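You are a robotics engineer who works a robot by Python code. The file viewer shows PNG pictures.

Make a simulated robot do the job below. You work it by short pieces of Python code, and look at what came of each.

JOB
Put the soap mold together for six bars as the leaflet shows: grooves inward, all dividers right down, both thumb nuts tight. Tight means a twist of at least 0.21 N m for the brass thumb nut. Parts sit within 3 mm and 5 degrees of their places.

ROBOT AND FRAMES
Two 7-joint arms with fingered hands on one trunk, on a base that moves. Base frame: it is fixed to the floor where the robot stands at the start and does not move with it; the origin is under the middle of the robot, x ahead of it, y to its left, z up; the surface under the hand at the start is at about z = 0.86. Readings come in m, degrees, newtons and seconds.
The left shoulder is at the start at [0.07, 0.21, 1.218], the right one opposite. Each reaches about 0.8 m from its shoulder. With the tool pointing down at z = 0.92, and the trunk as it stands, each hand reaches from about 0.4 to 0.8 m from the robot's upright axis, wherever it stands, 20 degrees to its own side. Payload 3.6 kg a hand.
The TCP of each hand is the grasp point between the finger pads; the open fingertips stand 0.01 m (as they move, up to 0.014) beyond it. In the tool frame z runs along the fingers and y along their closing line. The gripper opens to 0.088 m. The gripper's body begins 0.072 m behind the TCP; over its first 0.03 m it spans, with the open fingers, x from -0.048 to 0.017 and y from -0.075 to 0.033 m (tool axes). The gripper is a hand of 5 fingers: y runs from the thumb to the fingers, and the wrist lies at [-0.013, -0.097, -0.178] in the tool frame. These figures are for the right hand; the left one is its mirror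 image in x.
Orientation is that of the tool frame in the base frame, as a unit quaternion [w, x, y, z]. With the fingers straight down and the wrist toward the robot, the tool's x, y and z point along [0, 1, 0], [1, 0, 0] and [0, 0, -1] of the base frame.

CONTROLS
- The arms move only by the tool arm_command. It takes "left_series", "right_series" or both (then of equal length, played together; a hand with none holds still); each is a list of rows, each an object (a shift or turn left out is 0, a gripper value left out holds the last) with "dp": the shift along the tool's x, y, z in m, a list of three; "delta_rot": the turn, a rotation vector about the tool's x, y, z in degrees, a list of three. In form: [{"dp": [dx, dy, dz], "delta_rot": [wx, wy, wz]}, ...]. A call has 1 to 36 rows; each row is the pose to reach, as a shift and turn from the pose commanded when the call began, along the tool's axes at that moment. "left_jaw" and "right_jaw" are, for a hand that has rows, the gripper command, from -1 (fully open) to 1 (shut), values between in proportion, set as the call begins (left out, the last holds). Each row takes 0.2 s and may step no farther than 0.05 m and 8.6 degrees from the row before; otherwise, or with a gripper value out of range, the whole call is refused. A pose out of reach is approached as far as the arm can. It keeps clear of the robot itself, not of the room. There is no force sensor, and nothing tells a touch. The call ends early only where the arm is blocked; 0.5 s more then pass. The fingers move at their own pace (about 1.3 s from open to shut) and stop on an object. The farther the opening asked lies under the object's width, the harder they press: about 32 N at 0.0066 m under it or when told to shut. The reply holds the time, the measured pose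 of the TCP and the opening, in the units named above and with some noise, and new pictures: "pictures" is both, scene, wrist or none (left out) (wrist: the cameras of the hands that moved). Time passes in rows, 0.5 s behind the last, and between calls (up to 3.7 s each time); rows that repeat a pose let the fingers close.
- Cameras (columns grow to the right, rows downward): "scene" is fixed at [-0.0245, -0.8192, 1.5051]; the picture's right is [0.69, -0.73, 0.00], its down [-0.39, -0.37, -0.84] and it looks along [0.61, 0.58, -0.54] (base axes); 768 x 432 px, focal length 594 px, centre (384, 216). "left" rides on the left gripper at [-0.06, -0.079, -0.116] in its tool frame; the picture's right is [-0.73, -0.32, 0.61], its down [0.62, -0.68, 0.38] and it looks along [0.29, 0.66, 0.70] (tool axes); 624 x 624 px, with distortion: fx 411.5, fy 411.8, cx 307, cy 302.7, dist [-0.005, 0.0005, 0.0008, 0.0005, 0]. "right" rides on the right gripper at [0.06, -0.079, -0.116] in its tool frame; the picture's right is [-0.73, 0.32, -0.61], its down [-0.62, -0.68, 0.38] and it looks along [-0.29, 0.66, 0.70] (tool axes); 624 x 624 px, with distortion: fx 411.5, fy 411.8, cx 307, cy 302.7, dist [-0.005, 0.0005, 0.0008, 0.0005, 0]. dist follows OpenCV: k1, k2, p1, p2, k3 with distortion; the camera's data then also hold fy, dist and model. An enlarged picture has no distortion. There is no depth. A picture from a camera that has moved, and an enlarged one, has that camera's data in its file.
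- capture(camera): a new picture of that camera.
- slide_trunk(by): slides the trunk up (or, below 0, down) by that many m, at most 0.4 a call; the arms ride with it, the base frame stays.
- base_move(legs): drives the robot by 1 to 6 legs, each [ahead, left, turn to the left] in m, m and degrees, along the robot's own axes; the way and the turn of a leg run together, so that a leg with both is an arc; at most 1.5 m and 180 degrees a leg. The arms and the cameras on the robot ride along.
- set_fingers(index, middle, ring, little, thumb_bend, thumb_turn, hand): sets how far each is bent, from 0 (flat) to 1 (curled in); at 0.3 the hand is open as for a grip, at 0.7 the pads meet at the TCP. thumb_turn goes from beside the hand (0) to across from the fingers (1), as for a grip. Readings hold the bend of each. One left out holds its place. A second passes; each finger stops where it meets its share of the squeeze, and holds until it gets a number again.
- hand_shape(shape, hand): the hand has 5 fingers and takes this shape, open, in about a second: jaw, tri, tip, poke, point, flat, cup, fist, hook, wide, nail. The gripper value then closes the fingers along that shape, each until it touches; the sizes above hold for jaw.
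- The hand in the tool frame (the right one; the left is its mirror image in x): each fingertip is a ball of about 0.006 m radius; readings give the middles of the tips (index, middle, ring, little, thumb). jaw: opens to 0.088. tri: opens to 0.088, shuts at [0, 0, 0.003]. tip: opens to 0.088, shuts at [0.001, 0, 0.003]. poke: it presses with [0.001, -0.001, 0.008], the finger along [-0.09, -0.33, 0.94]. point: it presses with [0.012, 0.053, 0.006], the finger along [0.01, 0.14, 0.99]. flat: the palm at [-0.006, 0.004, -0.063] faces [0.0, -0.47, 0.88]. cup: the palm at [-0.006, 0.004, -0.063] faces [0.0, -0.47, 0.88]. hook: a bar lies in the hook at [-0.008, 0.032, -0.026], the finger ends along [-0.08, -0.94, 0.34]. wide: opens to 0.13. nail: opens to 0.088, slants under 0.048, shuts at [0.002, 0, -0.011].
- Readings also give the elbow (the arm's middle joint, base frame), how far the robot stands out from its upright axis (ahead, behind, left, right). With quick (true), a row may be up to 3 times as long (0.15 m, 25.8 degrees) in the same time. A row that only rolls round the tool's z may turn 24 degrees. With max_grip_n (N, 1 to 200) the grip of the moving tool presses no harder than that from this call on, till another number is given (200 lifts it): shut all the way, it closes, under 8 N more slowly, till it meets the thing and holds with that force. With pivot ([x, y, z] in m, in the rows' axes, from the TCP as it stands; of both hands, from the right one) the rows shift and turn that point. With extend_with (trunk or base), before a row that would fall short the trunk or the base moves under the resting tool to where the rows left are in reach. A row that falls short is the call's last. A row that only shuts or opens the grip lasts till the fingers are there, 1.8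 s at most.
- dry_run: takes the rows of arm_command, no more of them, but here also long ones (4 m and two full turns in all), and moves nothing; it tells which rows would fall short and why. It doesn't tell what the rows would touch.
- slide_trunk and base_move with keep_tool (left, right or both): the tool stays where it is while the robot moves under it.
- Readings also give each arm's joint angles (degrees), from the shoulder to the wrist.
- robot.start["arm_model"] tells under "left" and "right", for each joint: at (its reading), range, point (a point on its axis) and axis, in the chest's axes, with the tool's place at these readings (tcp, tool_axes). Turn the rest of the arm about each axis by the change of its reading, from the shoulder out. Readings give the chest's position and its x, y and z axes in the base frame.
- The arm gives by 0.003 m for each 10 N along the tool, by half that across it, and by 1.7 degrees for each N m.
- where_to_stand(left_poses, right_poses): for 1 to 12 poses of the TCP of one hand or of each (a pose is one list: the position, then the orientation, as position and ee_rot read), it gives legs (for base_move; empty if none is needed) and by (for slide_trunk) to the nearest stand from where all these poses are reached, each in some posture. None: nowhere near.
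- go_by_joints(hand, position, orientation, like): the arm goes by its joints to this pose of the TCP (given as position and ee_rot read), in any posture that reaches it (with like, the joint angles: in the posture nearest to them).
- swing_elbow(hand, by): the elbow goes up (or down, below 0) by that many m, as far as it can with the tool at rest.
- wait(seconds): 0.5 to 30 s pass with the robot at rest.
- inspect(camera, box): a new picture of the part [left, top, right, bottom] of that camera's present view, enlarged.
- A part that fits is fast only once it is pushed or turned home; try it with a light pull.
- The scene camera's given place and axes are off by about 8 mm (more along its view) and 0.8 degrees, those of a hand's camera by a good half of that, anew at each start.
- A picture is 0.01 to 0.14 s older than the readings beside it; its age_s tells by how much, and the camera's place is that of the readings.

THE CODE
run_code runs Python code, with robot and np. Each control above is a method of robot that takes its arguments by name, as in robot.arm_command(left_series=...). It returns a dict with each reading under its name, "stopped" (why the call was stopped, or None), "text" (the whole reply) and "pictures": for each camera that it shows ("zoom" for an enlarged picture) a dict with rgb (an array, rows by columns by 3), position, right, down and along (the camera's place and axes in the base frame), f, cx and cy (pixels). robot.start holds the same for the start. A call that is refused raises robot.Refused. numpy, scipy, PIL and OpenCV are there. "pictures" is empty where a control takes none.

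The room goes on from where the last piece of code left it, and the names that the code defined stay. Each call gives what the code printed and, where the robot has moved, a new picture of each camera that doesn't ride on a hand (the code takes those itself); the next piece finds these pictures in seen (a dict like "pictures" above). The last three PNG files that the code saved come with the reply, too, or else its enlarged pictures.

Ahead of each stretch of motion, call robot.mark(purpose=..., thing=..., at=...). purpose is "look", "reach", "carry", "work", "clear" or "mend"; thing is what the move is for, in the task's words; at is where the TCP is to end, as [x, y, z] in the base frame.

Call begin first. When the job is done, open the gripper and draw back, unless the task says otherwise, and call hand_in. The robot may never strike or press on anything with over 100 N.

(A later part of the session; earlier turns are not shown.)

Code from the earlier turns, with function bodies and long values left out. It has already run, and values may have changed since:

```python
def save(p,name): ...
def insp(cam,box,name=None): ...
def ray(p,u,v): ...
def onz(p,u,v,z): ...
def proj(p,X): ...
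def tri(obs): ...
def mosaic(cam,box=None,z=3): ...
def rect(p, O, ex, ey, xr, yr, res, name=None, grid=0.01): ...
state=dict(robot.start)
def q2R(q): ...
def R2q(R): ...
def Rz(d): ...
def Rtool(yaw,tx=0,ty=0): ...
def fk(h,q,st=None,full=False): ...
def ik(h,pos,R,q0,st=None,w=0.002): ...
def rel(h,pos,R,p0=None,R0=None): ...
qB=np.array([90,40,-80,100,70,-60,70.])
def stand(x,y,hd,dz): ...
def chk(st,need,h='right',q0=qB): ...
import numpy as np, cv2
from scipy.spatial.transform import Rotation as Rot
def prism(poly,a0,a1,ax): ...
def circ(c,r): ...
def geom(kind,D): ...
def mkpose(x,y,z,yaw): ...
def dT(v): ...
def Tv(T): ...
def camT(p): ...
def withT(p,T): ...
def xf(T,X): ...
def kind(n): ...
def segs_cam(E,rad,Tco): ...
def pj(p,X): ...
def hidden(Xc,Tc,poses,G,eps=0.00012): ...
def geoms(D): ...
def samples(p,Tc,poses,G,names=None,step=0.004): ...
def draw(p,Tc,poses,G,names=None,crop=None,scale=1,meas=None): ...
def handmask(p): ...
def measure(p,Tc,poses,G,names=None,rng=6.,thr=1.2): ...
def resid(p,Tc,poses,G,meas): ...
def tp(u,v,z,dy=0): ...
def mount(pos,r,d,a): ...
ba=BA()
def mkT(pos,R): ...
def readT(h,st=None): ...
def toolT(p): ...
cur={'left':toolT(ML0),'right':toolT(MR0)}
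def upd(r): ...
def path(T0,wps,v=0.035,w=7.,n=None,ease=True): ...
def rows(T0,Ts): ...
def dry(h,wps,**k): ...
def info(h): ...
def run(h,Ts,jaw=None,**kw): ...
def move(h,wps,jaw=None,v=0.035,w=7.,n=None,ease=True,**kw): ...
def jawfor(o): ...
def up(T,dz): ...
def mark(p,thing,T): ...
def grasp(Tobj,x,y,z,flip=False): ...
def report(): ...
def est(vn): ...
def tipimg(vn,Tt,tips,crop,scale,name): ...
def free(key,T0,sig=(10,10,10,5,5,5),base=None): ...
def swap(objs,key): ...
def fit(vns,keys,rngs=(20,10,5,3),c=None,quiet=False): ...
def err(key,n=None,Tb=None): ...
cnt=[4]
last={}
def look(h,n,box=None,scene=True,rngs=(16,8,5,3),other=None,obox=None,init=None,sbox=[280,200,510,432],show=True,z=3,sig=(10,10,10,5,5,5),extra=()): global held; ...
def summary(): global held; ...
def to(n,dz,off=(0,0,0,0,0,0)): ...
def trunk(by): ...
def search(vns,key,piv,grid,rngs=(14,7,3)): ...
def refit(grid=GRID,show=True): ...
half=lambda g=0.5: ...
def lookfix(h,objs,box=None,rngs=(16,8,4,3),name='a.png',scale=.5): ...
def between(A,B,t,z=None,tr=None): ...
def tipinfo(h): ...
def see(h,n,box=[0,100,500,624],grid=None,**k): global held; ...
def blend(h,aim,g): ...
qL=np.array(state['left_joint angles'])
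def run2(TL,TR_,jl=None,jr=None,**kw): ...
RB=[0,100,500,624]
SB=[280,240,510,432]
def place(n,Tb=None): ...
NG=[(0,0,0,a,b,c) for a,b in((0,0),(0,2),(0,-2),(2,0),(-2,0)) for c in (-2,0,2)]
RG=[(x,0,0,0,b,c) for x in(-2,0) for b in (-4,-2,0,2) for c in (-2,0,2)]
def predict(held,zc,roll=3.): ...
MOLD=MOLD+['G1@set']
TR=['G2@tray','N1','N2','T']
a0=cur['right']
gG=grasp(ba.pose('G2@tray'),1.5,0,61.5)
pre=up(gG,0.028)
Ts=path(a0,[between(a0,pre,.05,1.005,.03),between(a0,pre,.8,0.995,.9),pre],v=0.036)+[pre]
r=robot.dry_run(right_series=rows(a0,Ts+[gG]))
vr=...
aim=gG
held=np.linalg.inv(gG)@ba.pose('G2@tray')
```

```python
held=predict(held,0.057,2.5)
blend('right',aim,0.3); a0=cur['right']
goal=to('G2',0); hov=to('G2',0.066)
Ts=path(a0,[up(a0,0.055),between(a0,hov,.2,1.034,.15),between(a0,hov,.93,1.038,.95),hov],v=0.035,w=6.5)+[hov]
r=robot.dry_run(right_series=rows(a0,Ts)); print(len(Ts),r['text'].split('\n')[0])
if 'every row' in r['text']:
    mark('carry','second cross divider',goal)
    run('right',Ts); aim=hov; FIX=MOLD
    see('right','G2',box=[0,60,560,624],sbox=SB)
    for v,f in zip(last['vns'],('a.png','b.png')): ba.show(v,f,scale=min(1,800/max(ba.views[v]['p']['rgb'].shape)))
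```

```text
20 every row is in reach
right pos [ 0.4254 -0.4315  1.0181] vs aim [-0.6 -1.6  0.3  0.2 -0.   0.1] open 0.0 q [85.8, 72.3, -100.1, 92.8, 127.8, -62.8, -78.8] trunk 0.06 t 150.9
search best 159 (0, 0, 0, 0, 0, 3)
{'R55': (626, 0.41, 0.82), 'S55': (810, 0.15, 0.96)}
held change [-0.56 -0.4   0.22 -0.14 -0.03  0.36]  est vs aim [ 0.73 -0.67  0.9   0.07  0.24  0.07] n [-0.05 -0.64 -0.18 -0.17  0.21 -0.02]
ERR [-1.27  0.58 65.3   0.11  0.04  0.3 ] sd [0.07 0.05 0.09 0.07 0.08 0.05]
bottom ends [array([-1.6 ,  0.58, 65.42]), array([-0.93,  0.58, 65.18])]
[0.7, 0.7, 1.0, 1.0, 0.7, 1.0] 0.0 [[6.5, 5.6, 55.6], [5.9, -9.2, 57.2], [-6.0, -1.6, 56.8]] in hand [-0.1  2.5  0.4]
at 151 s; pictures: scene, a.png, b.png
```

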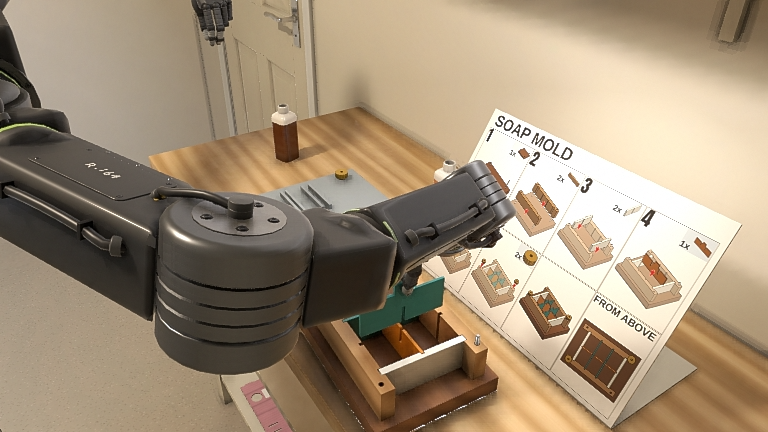

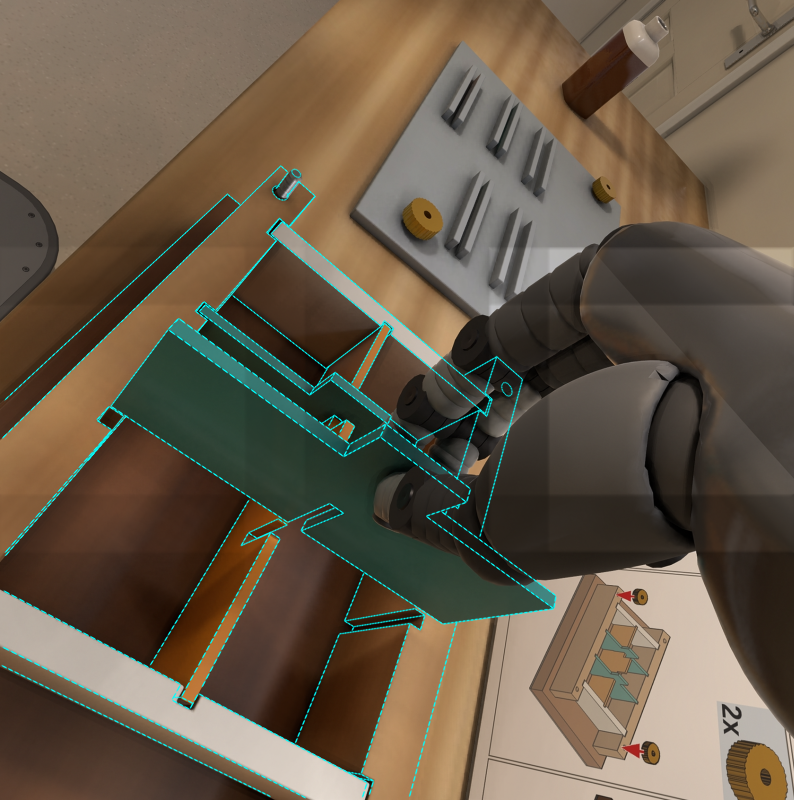

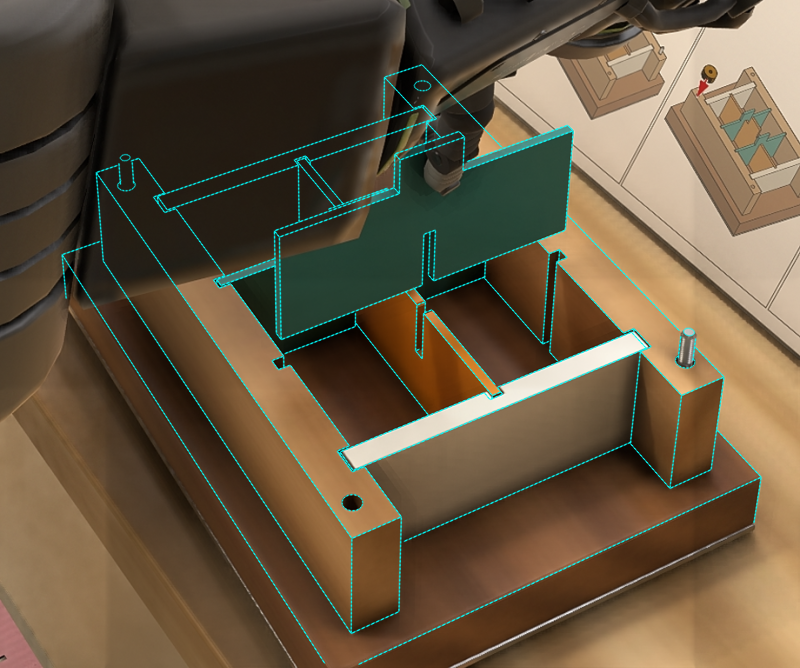

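```python
blend('right',aim,0.6); OF=(0,-0.2,0,0,0,0)
T=to('G2',0.0525,OF); run('right',path(cur['right'],[T],n=3)+[T]); aim=T
see('right','G2',box=RB,sbox=SB,grid=NG)
ba.show(last['vns'][1],'b.png',scale=.6);
```

```text
right pos [ 0.4263 -0.4283  1.0024] vs aim [-0.6  1.   2.4  0.2 -0.  -0.3] open 0.0 q [84.0, 71.4, -100.3, 91.8, 128.0, -61.4, -80.2] trunk 0.06 t 151.8
search best 177 (0, 0, 0, 0, -2, -2)
{'R56': (650, 0.41, 0.8), 'S56': (776, 0.15, 0.95)}
held change [-0.12 -0.01  0.09  0.05  0.06  0.06]  est vs aim [-0.02  0.05  1.06 -0.06  0.17 -0.34] n [-1.21 -0.75 -0.37 -0.23  0.08 -0.06]
ERR [ 0.03 -0.07 51.54  0.21 -0.    0.42] sd [0.06 0.05 0.08 0.06 0.06 0.04]
bottom ends [array([-0.44, -0.07, 51.77]), array([ 0.49, -0.07, 51.31])]
[0.7, 0.7, 1.0, 1.0, 0.7, 1.0] 0.0 [[6.6, 5.6, 55.5], [6.0, -9.2, 57.1], [-5.9, -1.5, 56.7]] in hand [-0.1  2.5  0.4]
at 152 s; pictures: scene, b.png
```

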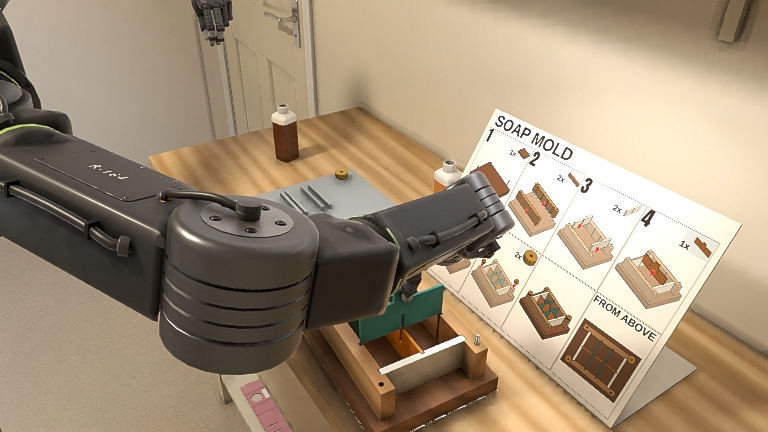

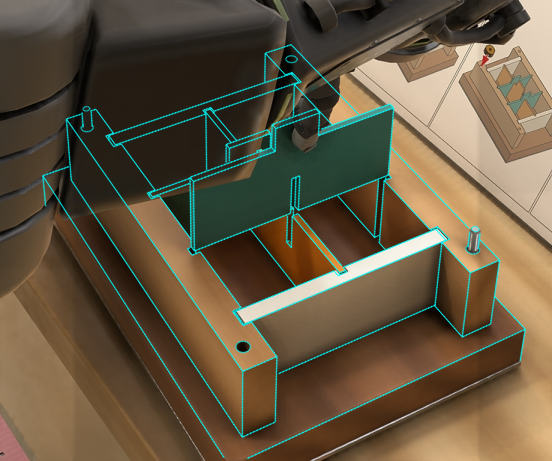

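```python
blend('right',aim,0.6)
mark('work','second cross divider',to('G2',0.016))
T=to('G2',0.028,OF); run('right',[to('G2',z,OF) for z in (0.0495,0.046,0.041,0.034,0.028)]); aim=T
see('right','G2',box=RB,sbox=SB,grid=NG)
print('vs orange',xf(np.linalg.inv(ba.pose('O@set'))@ba.pose(last['key']),np.array([0,0,0.0]))*1e3,xf(np.linalg.inv(ba.pose('O@set'))@ba.pose(last['key']),np.array([0,0,0.0257]))*1e3)
ba.show(last['vns'][1],'b.png',scale=.6);
```

```text
right pos [ 0.4261 -0.4301  0.9779] vs aim [-1.  -0.8  2.2 -0.3 -0.2  0.1] open 0.0 q [80.3, 70.2, -100.3, 89.7, 128.9, -58.6, -83.2] trunk 0.06 t 153.3
search best 133 (0, 0, 0, 0, -2, 2)
{'R57': (607, 0.4, 0.78), 'S57': (712, 0.16, 0.93)}
held change [-0.06  0.8   0.11  0.75  0.01  0.1 ]  est vs aim [-1.22 -0.4   1.92 -0.42  0.01  0.07] n [-1.05  0.48  0.41 -0.08  0.18 -0.  ]
ERR [ 0.06 -0.6  26.17  0.77 -0.41  0.03] sd [0.07 0.1  0.13 0.08 0.06 0.05]
bottom ends [array([ 0.01, -0.6 , 27.02]), array([ 0.1 , -0.59, 25.31])]
[0.7, 0.7, 1.0, 1.0, 0.7, 1.0] 0.0 [[6.6, 5.5, 55.4], [6.0, -9.2, 57.1], [-5.9, -1.5, 56.6]] in hand [0.7 2.5 0.5]
vs orange [  0.3586 -25.4629  26.7232] [  0.7286 -25.6138  52.4201]
at 153 s; pictures: scene, b.png
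```

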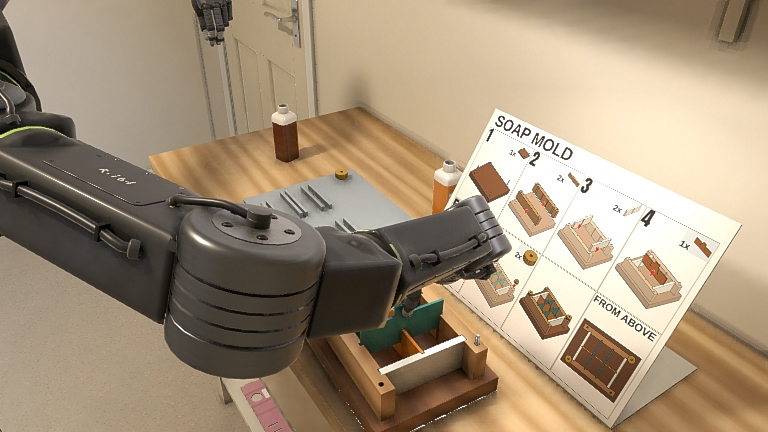

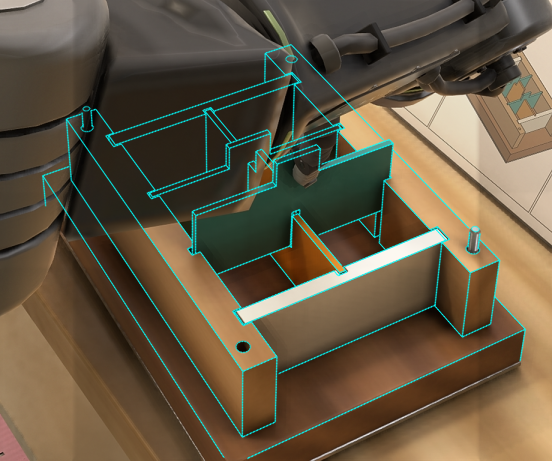

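```python
blend('right',aim,0.7)
T=to('G2',0.0168,OF); run('right',path(cur['right'],[T],n=3)); aim=T
see('right','G2',box=RB,sbox=SB,grid=[(0,0,z,0,0,0) for z in (0,2,5,9)])
ba.show(last['vns'][1],'b.png',scale=.6);
```

```text
right pos [ 0.4277 -0.4298  0.9676] vs aim [-2.4 -0.   1.3  0.4 -0.   0.1] open 0.0 q [79.1, 70.0, -100.4, 89.9, 128.2, -56.9, -83.8] trunk 0.06 t 154.2
search best 121 [-0.119  -0.035   0.1639  0.048  -0.0549  0.0954]
{'R58': (616, 0.48, 0.74), 'S58': (693, 0.18, 0.89)}
held change [-0.08  0.05  0.21  0.07 -0.07  0.11]  est vs aim [ 0.02  0.16  0.45 -0.08 -0.23  0.1 ] n [-0.91 -0.84  0.1  -0.29 -0.21  0.1 ]
ERR [ 0.19 -0.38 16.56 -0.16 -0.15 -0.  ] sd [0.06 0.09 0.12 0.08 0.05 0.05]
bottom ends [array([ 0.19, -0.38, 16.38]), array([ 0.18, -0.38, 16.74])]
[0.7, 0.7, 1.0, 1.0, 0.7, 1.0] 0.0 [[6.8, 5.5, 55.1], [6.2, -9.2, 56.9], [-5.7, -1.5, 56.4]] in hand [0.8 2.5 0.6]
at 154 s; pictures: scene, b.png
```

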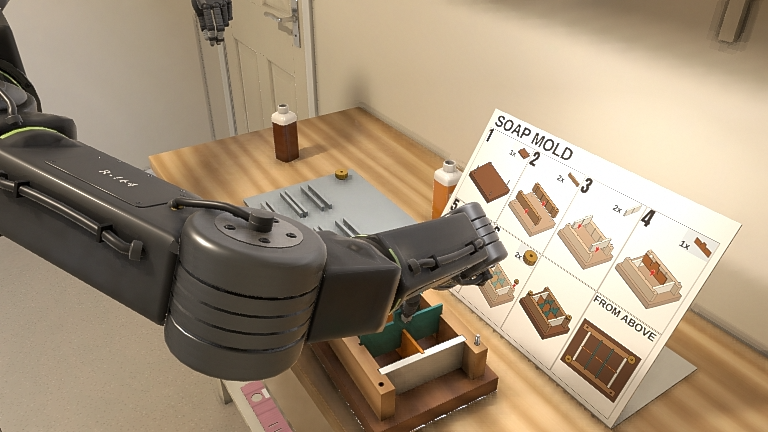

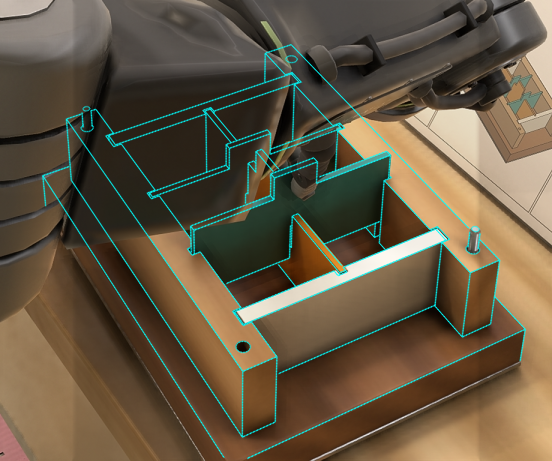

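```python
blend('right',aim,0.5); a0=cur['right']
run('right',[a0],jaw=jawfor(0.014)); aim=a0
held=np.linalg.inv(a0)@place('G2')
see('right','G2',box=RB,sbox=SB,grid=[(0,0,z,0,0,0) for z in (0,2,5,9,13)])
ba.show(last['vns'][0],'a.png',scale=.6)
p=ba.pic(last['vn']); u,v=proj(p,ba.pose('N2')[:3,3]+[0,0,.01])[0]; u=u/3; v=v/3+100
insp('right',[int(u-45),int(v-45),int(u+45),int(v+45)],'b.png')
u,v=proj(ba.pic('L30') if 0 else robot.capture(camera='left')['pictures']['left'],ba.pose('N1')[:3,3]+[0,0,.01])[0]; print(u,v)
insp('scene',[455,320,505,360],'c.png');
```

```text
right pos [ 0.4273 -0.4299  0.9671] vs aim [-2.  -0.4  1.6  0.4  0.1  0. ] open 0.0118 q [79.0, 70.1, -100.4, 89.9, 128.2, -56.8, -83.9] trunk 0.06 t 155.8
search best 103 [-0.478  -0.4503  0.771  -0.0574 -0.3837  0.1594]
{'R59': (627, 0.49, 0.74), 'S59': (724, 0.17, 0.91)}
held change [ 0.04 -0.54  0.73 -0.06 -0.39  0.16]  est vs aim [ 0.25 -0.17  0.62  0.07 -0.01  0.03] n [ 0.4  -0.05 -0.3  -0.22 -0.08  0.08]
ERR [-0.2  -0.3   0.1  -0.06 -0.31  0.13] sd [0.08 0.1  0.15 0.1  0.07 0.07]
bottom ends [array([-0.34, -0.3 ,  0.03]), array([-0.05, -0.3 ,  0.17])]
[0.63, 0.63, 0.95, 0.96, 0.65, 1.0] 0.0118 [[14.3, 5.5, 72.7], [14.9, -8.4, 71.8], [-12.3, -1.0, 71.4]] in hand [0.7 2.2 0.7]
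291.06618571726915 390.4499006973695
at 156 s; pictures: scene, a.png, b.png, c.png
```

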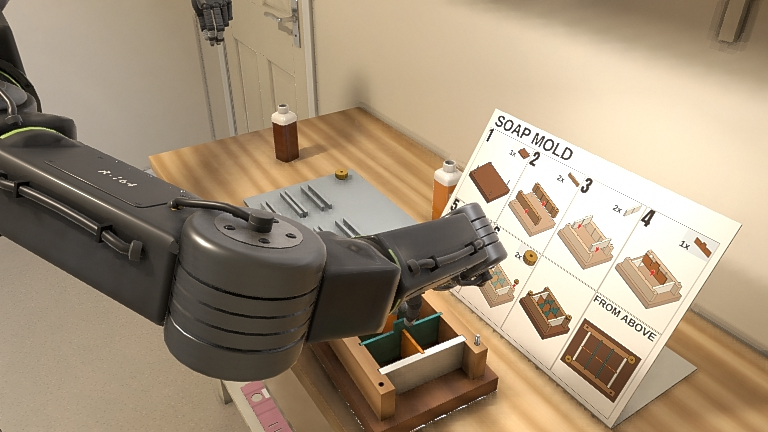

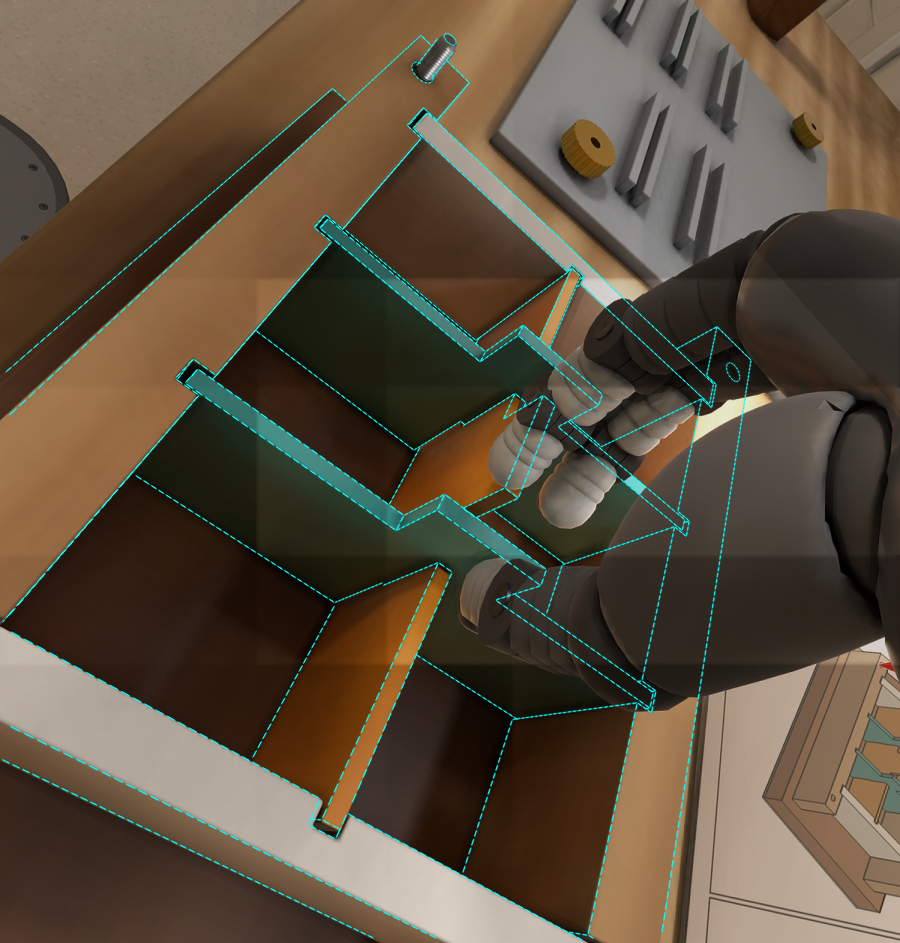

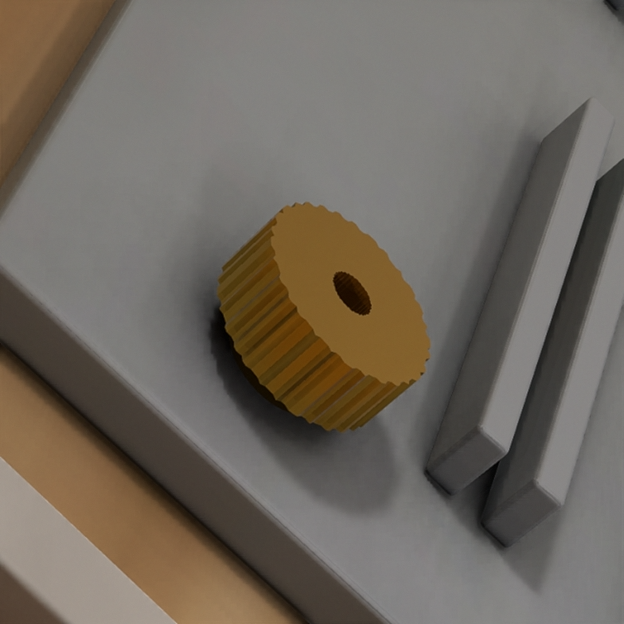

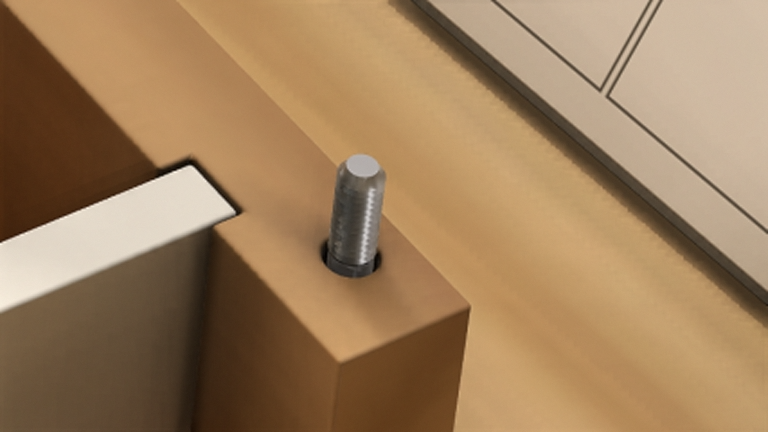

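```python
free('G2@set',ba.pose(last['key']),sig=(1,1,.3,.1,1,.5)); MOLD=MOLD+['G2@set']
FR=place('N2')[:3,3]; NL=place('N1')[:3,3]; print(FR,NL,ba.pose('N2')[:3,3],ba.pose('N1')[:3,3])
for dz in (0.0,0.06,0.12):
    st=stand(0.0422,-0.0227,-12.1,dz)
    print(dz,'FR R',chk(st,[('%d'%y,FR+[0,0,.02],y,0,0) for y in (-135,-120,-105,-90,-60,45,60,75,90)],'right',qB))
    print(dz,'NL R',chk(st,[('%d'%y,NL+[0,0,.02],y,0,0) for y in (-105,-90,-60,-30,90,120,135,150)],'right',qB))
    print(dz,'NL L',chk(st,[('%d'%y,NL+[0,0,.02],y,0,0) for y in (-180,-165,-150,-120,-45,-30,-15,0)],'left',qL))
blend('right',aim,0.5); a0=cur['right']
gN=mkT(ba.pose('N2')[:3,3]+[0,0,0.014],Rtool(45)); preN=up(gN,0.035)
Ts=path(a0,[between(a0,preN,.05,1.0),between(a0,preN,.8,0.985),preN,gN])
print(robot.dry_run(right_series=rows(a0,Ts))['text'].split('\n')[0])
for y0 in (60,70,80):
    Ts=[mkT(FR+[0,0,.06],Rtool(y0))]+[mkT(FR+[0,0,.02],Rtool(y)) for y in np.arange(y0,-108,-7.)]
    print(y0,robot.dry_run(right_series=rows(a0,Ts))['text'].split('\n')[0][:260])
```

```text
[ 0.4712 -0.5199  0.9424] [ 0.3905 -0.2905  0.9424] [ 0.5044 -0.177   0.8703] [0.7385 0.0372 0.8703]
0.0 FR R -135:X8 -120:X2 -105:0/j3 -90:2/j6 -60:6/j6 45:20/j6 60:11/j6 75:2/j6 90:0/j6
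0.0 NL R -105:X4 -90:0/j6 -60:0/j3 -30:0/j4 90:19/j6 120:9/j6 135:5/j6 150:2/j6
0.0 NL L -180:X3 -165:3/j6 -150:13/j6 -120:23/j2 -45:15/j2 -30:8/j2 -15:2/j2 0:X1
0.06 FR R -135:0/j6 -120:2/j3 -105:3/j6 -90:4/j6 -60:10/j6 45:23/j6 60:14/j6 75:5/j6 90:0/j6
0.06 NL R -105:X8 -90:X4 -60:0/j3 -30:0/j6 90:23/j6 120:12/j6 135:8/j6 150:5/j6
0.06 NL L -180:X4 -165:4/j6 -150:12/j2 -120:22/j2 -45:15/j6 -30:9/j2 -15:2/j2 0:X3
0.12 FR R -135:1/j6 -120:3/j6 -105:5/j6 -90:6/j6 -60:13/j6 45:25/j6 60:16/j6 75:6/j6 90:0/j6
0.12 NL R -105:X11 -90:X5 -60:1/j6 -30:0/j6 90:26/j6 120:15/j6 135:10/j6 150:7/j6
0.12 NL L -180:X9 -165:1/j2 -150:10/j2 -120:21/j2 -45:14/j6 -30:8/j6 -15:3/j6 0:X2
every row is in reach
60 every row is in reach
70 every row is in reach
80 every row is in reach
at 156 s; pictures: scene
```

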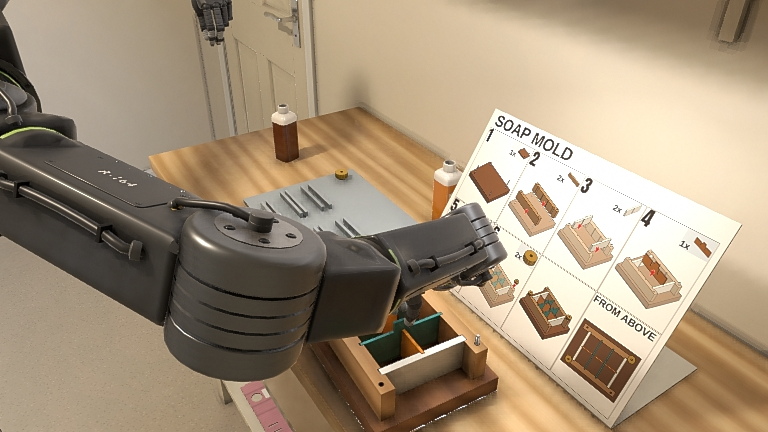

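```python
gN=mkT(ba.pose('N2')[:3,3]+[0,0,0.0135],Rtool(45)); preN=up(gN,0.03)
Ts=path(a0,[between(a0,preN,.06,0.998),between(a0,preN,.8,0.985),preN],v=0.034)+[preN]
mark('reach','thumb nut',gN)
run('right',Ts,jaw=jawfor(0.044)); aim=preN
TR=['N1','N2','T']
vr=lookfix('right',TR+MOLD,name='a.png')
print(state['right_fingertips'])
cnt[0]+=1; vs_='S%d'%cnt[0]; ba.add(vs_,mosaic('scene',[280,240,510,432],5),MOLD)
fit([vs_],['f:'+k for k in MOLD[1:]],(5,3)); print([np.round(err(k),2) for k in MOLD[1:]])
save(ba.views[vs_]['p'],'b.png')
```

```text
right pos [ 0.5055 -0.1773  0.9123] vs aim [-1.   0.6  1.5  0.3 -0.2  0.3] open 0.0407 q [79.3, 37.1, -111.2, 101.4, 59.4, -29.8, 23.3] trunk 0.062 t 159.4
{'R60': (242, 0.26, 0.91)}
R60 est vs aim [ 0.98 -1.21 -0.06  0.16 -0.14  0.22] n [ 0.35 -0.54 -0.87  0.   -0.02  0.05]
[[0.0073, 0.0279, 0.003], [-0.0068, 0.0281, 0.0038], [-0.0212, -0.0057, -0.046], [-0.0301, -0.0069, -0.052], [0.0003, -0.029, 0.0033]]
{'S61': (1025, 0.15, 0.98)}
[array([-0.11, -0.22,  0.  ,  0.  ,  0.  , -0.03]), array([ 0.24, -0.1 ,  0.  , -0.  , -0.  ,  0.02]), array([-0.02, -0.32, -0.03,  0.01, -0.36, -0.07]), array([-0.27,  0.23, -0.13,  0.04,  0.15, -0.17]), array([-0.02,  0.09, -0.52,  0.07,  0.04,  0.36]), array([-0.1 ,  0.67, -0.11,  0.09, -0.09,  0.  ]), array([-0.22, -0.49,  0.12, -0.06, -0.37,  0.03])]
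at 159 s; pictures: scene, a.png, b.png
```

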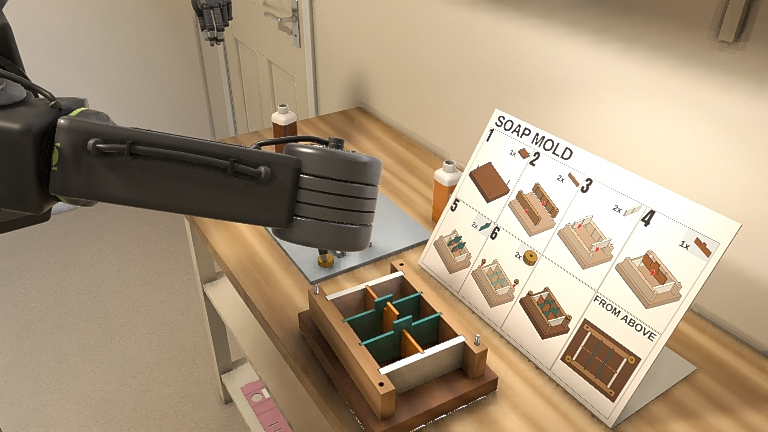

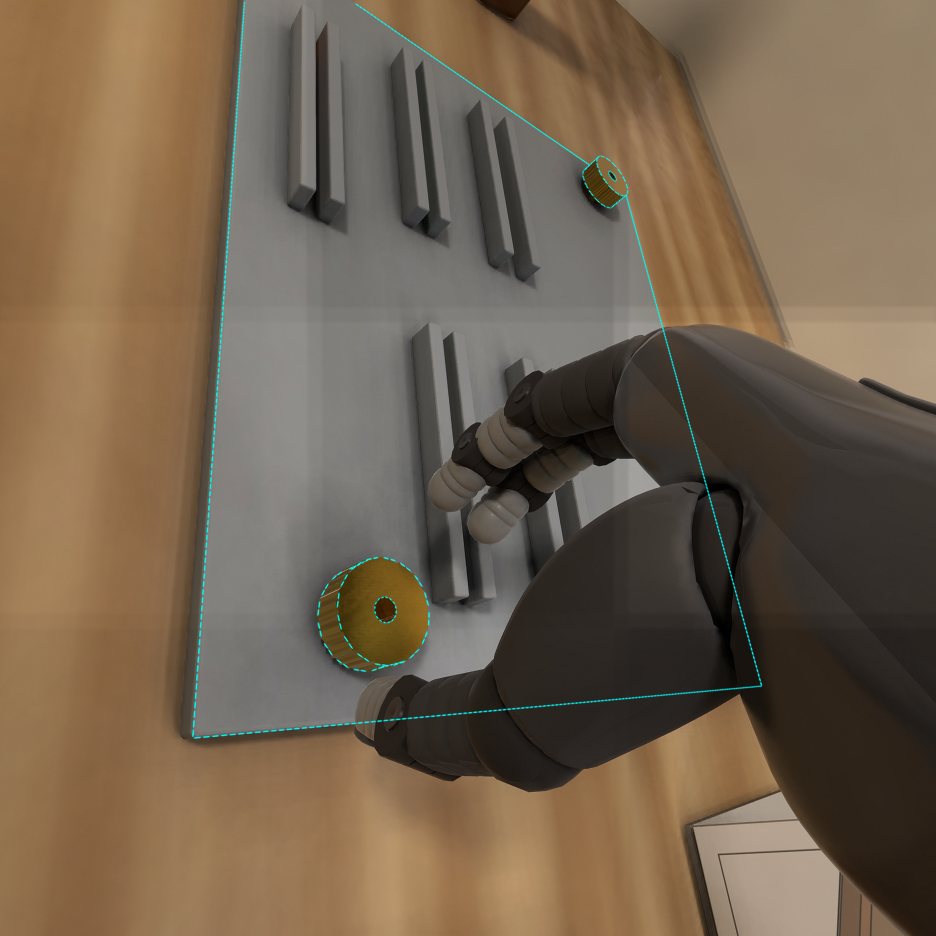

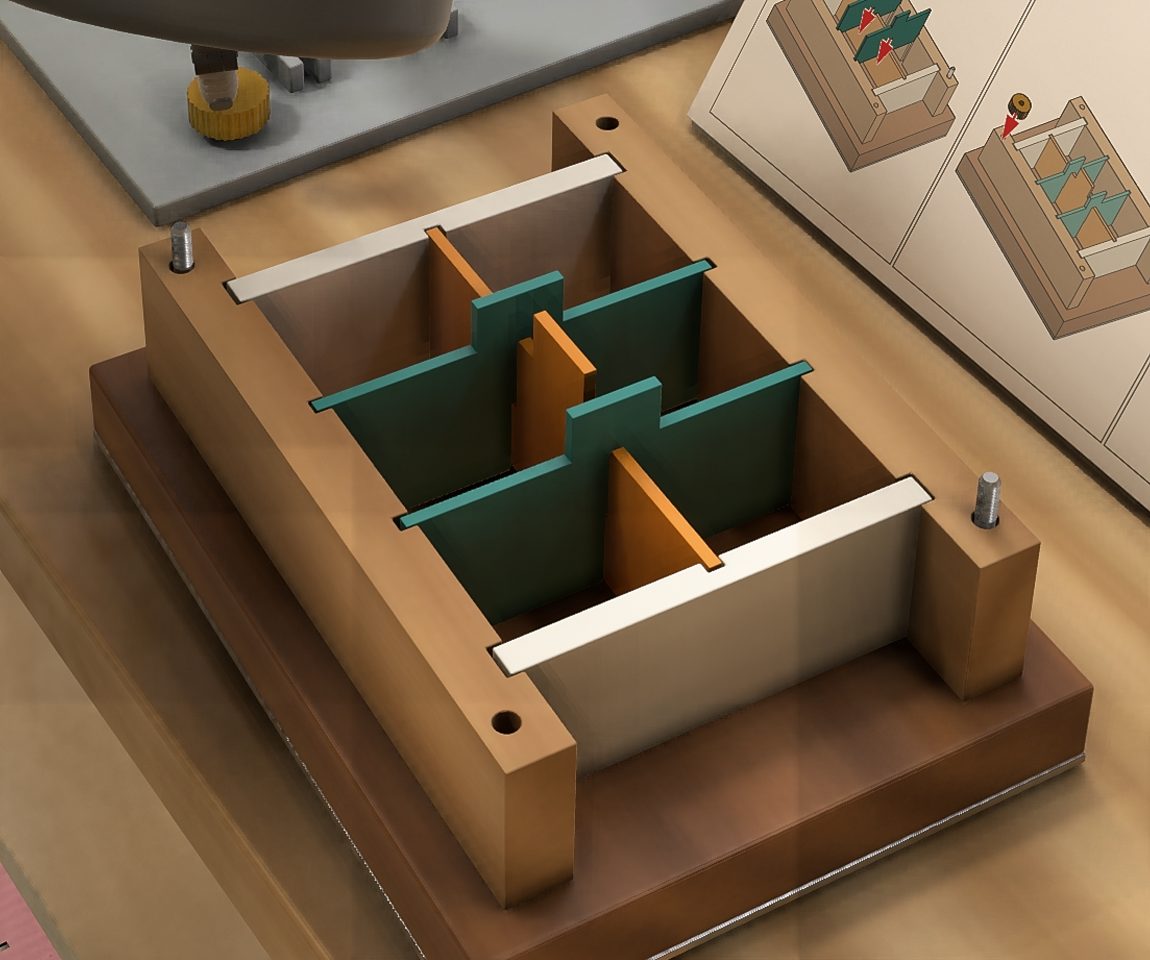

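```python
cur['right']=aim@dT(0.6*Tv(np.linalg.inv(aim)@est(vr)))
gN=mkT(ba.pose('N2')[:3,3]+[0,0,0.0138],Rtool(62))
mark('reach','thumb nut',gN)
Ts=path(cur['right'],[up(gN,0.013),gN],v=0.014,w=7)
print(robot.dry_run(right_series=rows(cur['right'],Ts))['text'].split('\n')[0])
run('right',Ts); aim=gN
vr=lookfix('right',TR,box=[0,60,500,624],name='a.png')
print('nut in tool',xf(np.linalg.inv(est(vr)),ba.pose('N2')[:3,3]+[0,0,0.0109])*1e3,state['right_fingertips'])
```

```text
every row is in reach
right pos [ 0.5052 -0.1782  0.8832] vs aim [-1.3 -0.7  0.9  0.1 -0.3 -0.2] open 0.0407 q [80.0, 33.0, -116.6, 91.1, 96.7, -22.8, -25.2] trunk 0.061 t 160.8
{'R62': (188, 0.16, 0.88)}
R62 est vs aim [-0.02 -1.67  0.24 -0.07 -0.17 -0.23] n [ 0.72 -0.23 -0.88  0.09  0.01  0.01]
nut in tool [0.0225 1.6691 2.6615] [[0.0073, 0.0279, 0.003], [-0.0068, 0.0281, 0.0038], [-0.0212, -0.0057, -0.046], [-0.0301, -0.0069, -0.052], [0.0003, -0.029, 0.0033]]
at 161 s; pictures: scene, a.png
```

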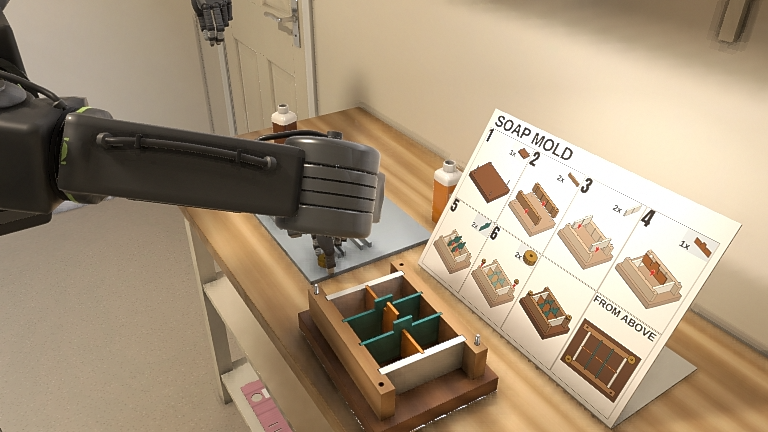

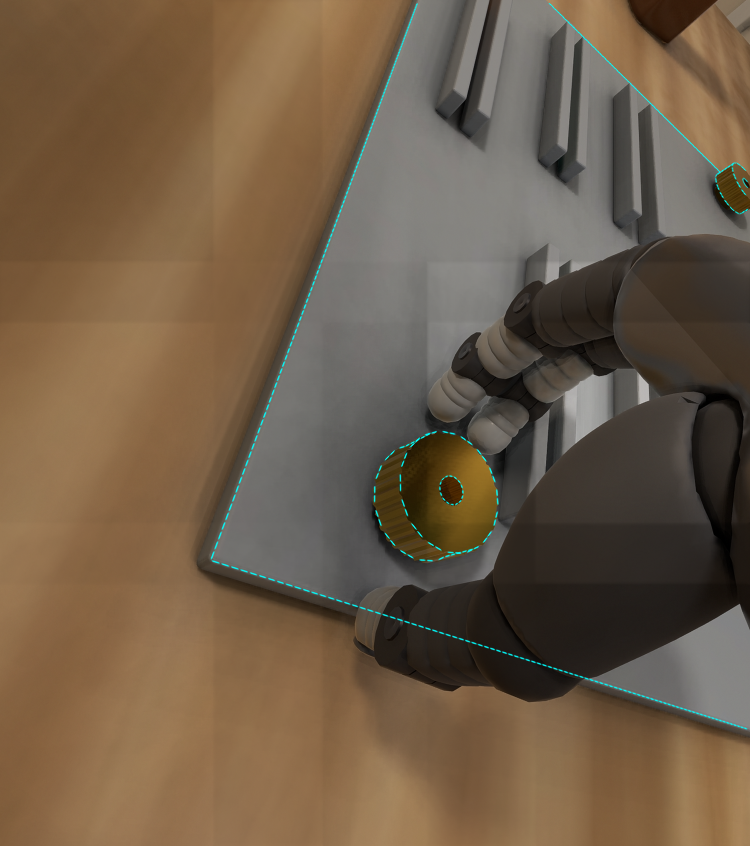

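```python
cur['right']=aim.copy()
run('right',[aim],jaw=1,max_grip_n=8)
held=np.linalg.inv(est(vr))@ba.pose('N2'); FIX=TR
NS=(10,10,10,5,5,0.01); NGR=[(x,y,0,0,0,0) for x in (-2,0,2) for y in (-2,0,2)]
def nutinfo():
    Tn=ba.pose(last['key']); a=Tn[:3,2]
    print('nut axis tilt (world x,y deg)',np.round(np.degrees(a[:2]),2),'| in tool: centre',np.round(xf(held,np.array([0,0,.0109]))*1e3,2),'axis',np.round(np.degrees(held[:2,2]),2))
see('right','N2',box=[100,200,450,550],z=4,sbox=[290,220,370,300],grid=NGR,sig=NS); nutinfo()
ba.show(last['vn'],'a.png',scale=.6);
```

```text
right pos [ 0.5052 -0.1785  0.883 ] vs aim [-1.4 -0.9  1.1  0.1 -0.3 -0.2] open 0.0199 q [80.0, 33.0, -116.6, 91.1, 96.6, -22.8, -25.1] trunk 0.061 t 162.4
search best 43 [-1.7401 -0.8406  2.169  -0.3159  0.2656  0.0014]
{'R63': (89, 0.2, 0.92), 'S63': (92, 0.29, 0.93)}
held change [-1.91 -1.    2.28 -0.43  0.32  0.  ]  est vs aim [-0.89 -1.47  1.56 -0.05 -0.16 -0.19] n [-0.09  0.18  0.34  0.09  0.05  0.01]
ERR [-68.65 336.25 -71.07  -0.49   0.27  16.89] sd [0.22 0.17 0.29 0.45 0.33 0.01]
bottom ends [array([-68.65, 336.25, -71.07]), array([-68.65, 336.25, -71.07])]
[0.59, 0.6, 0.98, 0.99, 0.62, 1.0] 0.0199 [[3.6, 18.3, 8.5], [15.3, 10.9, 7.8], [-6.7, -15.3, 8.1]] in hand [ -0.1   0.7 -62.2]
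nut axis tilt (world x,y deg) [0.33 0.44] | in tool: centre [1.22 0.   0.37] axis [-0.25  0.6 ]
at 162 s; pictures: scene, a.png
```

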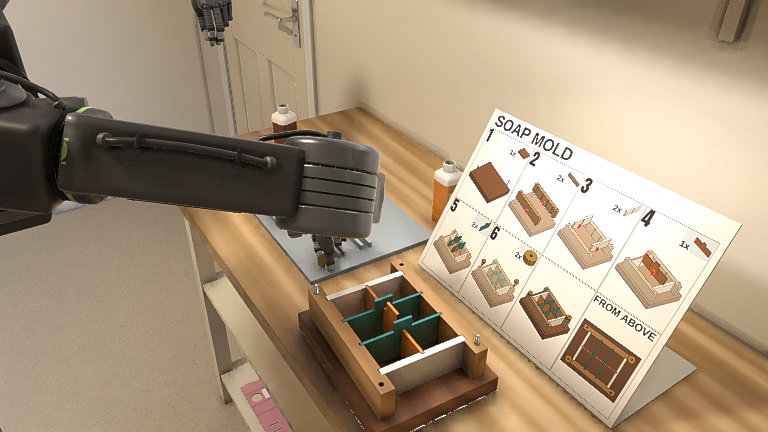

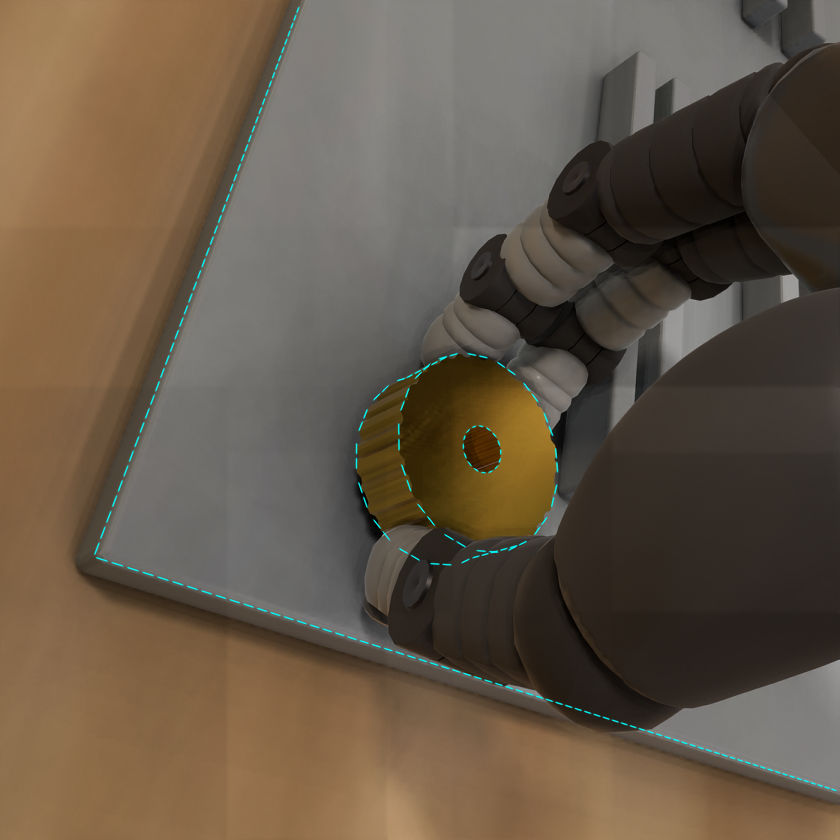

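```python
def tonut(n,dz,yaw,off=(0,0),hd=None):
    hd=held if hd is None else hd
    R=Rtool(yaw); a=R@hd[:3,2]; v=np.cross(a,[0,0,1.]); R=Rot.from_rotvec(v/max(np.linalg.norm(v),1e-9)*np.arcsin(np.linalg.norm(v))).as_matrix()@R
    return mkT(place(n)[:3,3]+[off[0]*1e-3,off[1]*1e-3,dz]-R@hd[:3,3],R)
blend('right',aim,0.5); a0=cur['right']
hov=tonut('N2',0.0145+0.008,60)
Ts=path(a0,[up(a0,0.07),between(a0,hov,.15,0.995),between(a0,hov,.88,0.998),hov],v=0.034)+[hov]
r=robot.dry_run(right_series=rows(a0,Ts)); print(len(Ts),r['text'].split('\n')[0])
if 'every row' in r['text']:
    mark('carry','thumb nut',tonut('N2',0.005,60))
    run('right',Ts); aim=hov; FIX=MOLD
    see('right','N2',box=[0,100,450,624],z=4,sbox=[420,270,520,380],grid=NGR,sig=NS); nutinfo()
    ba.show(last['vn'],'a.png',scale=.5); ba.show(last['vns'][1],'b.png',scale=2); insp('left',[200,20,340,160],'c.png')
```

```text
16 every row is in reach
right pos [ 0.4723 -0.5192  0.9775] vs aim [ 0.6  1.2 -1.3  0.  -0.2 -0.2] open 0.021 q [79.8, 63.5, -99.1, 65.9, 133.3, -63.0, -86.3] trunk 0.061 t 166.8
search best 49 (2, 0, 0, 0, 0, 0)
{'R64': (632, 0.4, 0.77), 'S64': (279, 0.2, 0.96)}
held change [ 1.38  0.2  -0.58  0.34 -0.11 -0.  ]  est vs aim [ 1.25  1.08 -1.15 -0.04  0.2  -0.31] n [-0.57  0.38  0.22  0.02  0.14 -0.13]
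ERR [ 0.27  1.89 23.07  0.46  0.11 15.  ] sd [0.21 0.14 0.21 0.39 0.29 0.01]
bottom ends [array([ 0.27,  1.89, 23.07]), array([ 0.27,  1.89, 23.07])]
[0.6, 0.6, 1.0, 1.0, 0.61, 1.0] 0.021 [[1.6, 18.0, 9.4], [14.9, 10.2, 8.8], [-7.5, -16.3, 8.2]] in hand [  0.1   0.4 -62.2]
nut axis tilt (world x,y deg) [ 0.04 -0.47] | in tool: centre [0.09 0.75 0.97] axis [-0.31  0.25]
at 167 s; pictures: scene, a.png, b.png, c.png
```

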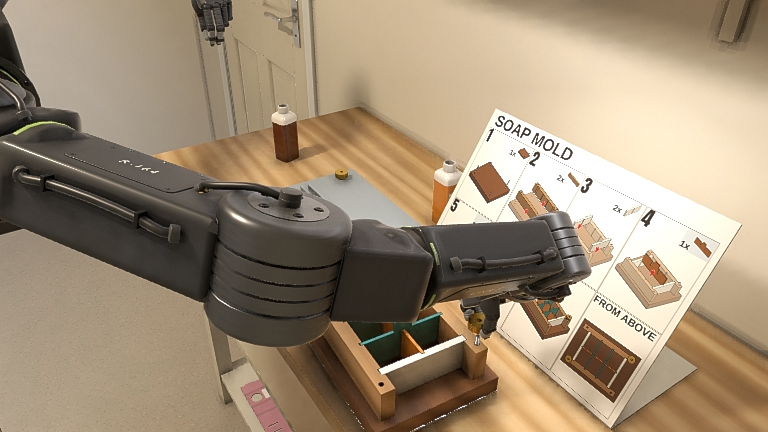

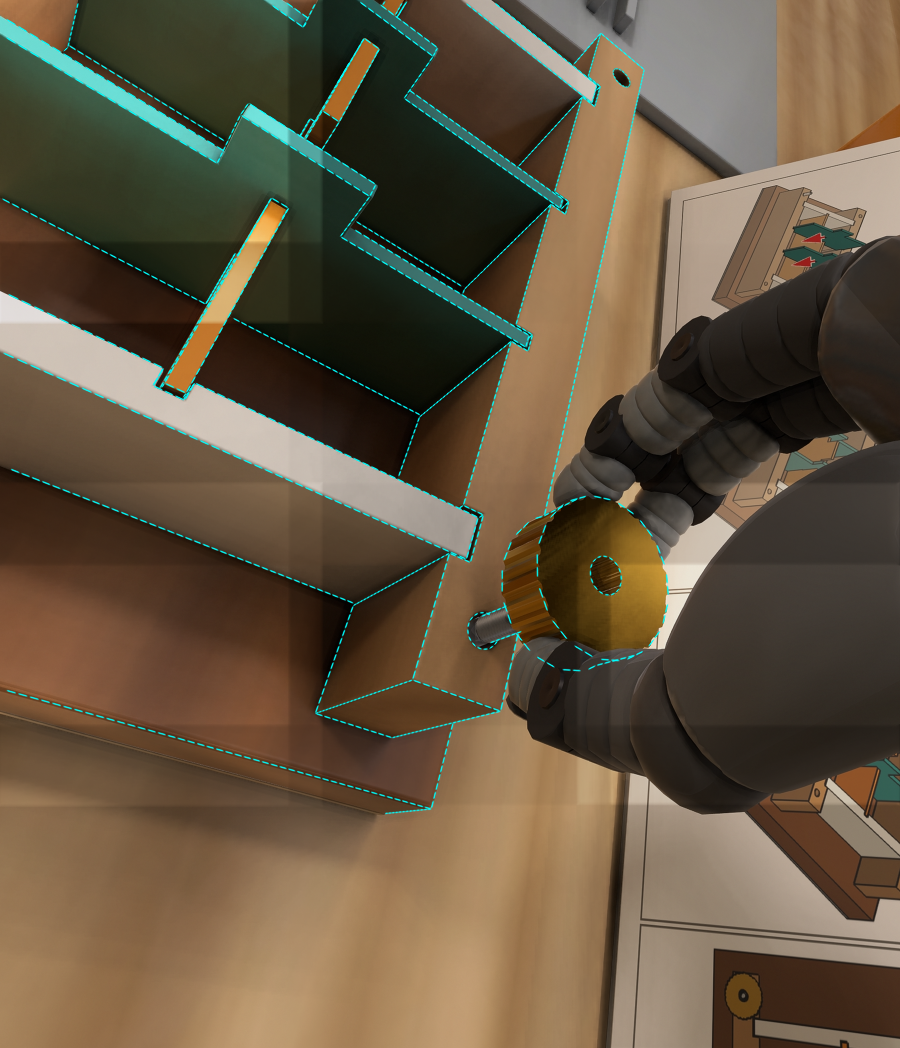

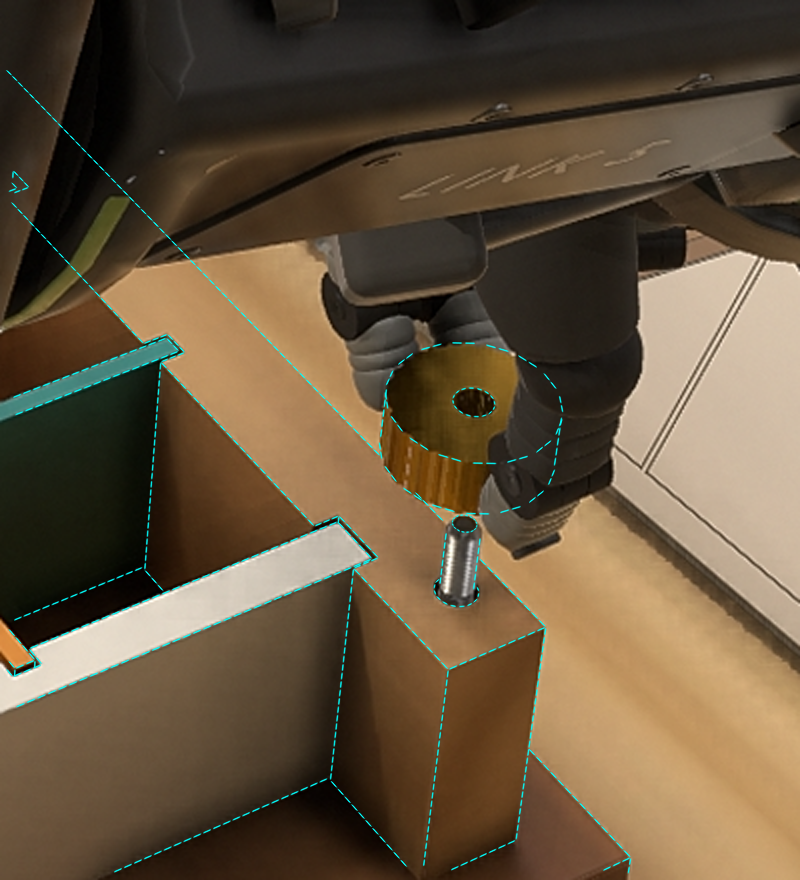

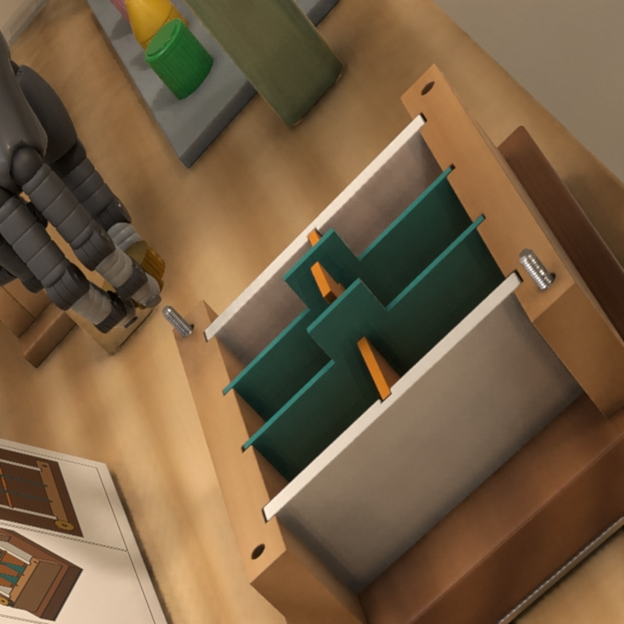

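```python
NB=[0,200,450,624]; NSB=[420,270,520,380]
blend('right',aim,0.65)
T=tonut('N2',0.0158,60); run('right',path(cur['right'],[T],n=2)+[T]); aim=T
see('right','N2',box=NB,z=4,sbox=NSB,grid=[(0,0,0,0,0,0)],sig=NS); nutinfo()
ba.show(last['vns'][1],'b.png',scale=1.5);
```

```text
right pos [ 0.4712 -0.5227  0.9701] vs aim [-1.3 -1.6 -0.1 -0.2 -0.3  0.2] open 0.021 q [78.7, 63.4, -98.9, 65.5, 133.3, -62.0, -86.9] trunk 0.061 t 167.6
search best 48 (0, 0, 0, 0, 0, 0)
{'R65': (375, 0.41, 0.79), 'S65': (255, 0.19, 0.97)}
held change [ 0.01  0.02  0.01  0.12 -0.05 -0.  ]  est vs aim [-0.84 -0.43  0.06 -0.27 -0.17  0.22] n [ 0.45  0.38  0.03 -0.14  0.26 -0.03]
ERR [ 0.78 -0.54 15.75  0.32 -0.28 14.47] sd [0.22 0.14 0.22 0.38 0.3  0.01]
bottom ends [array([ 0.78, -0.54, 15.75]), array([ 0.78, -0.54, 15.75])]
[0.6, 0.6, 1.0, 1.0, 0.61, 1.0] 0.021 [[1.6, 18.0, 9.4], [14.9, 10.2, 8.7], [-7.5, -16.3, 8.2]] in hand [  0.2   0.3 -62.2]
nut axis tilt (world x,y deg) [-0.33 -0.27] | in tool: centre [0.08 0.75 0.96] axis [-0.32  0.12]
at 168 s; pictures: scene, b.png
```

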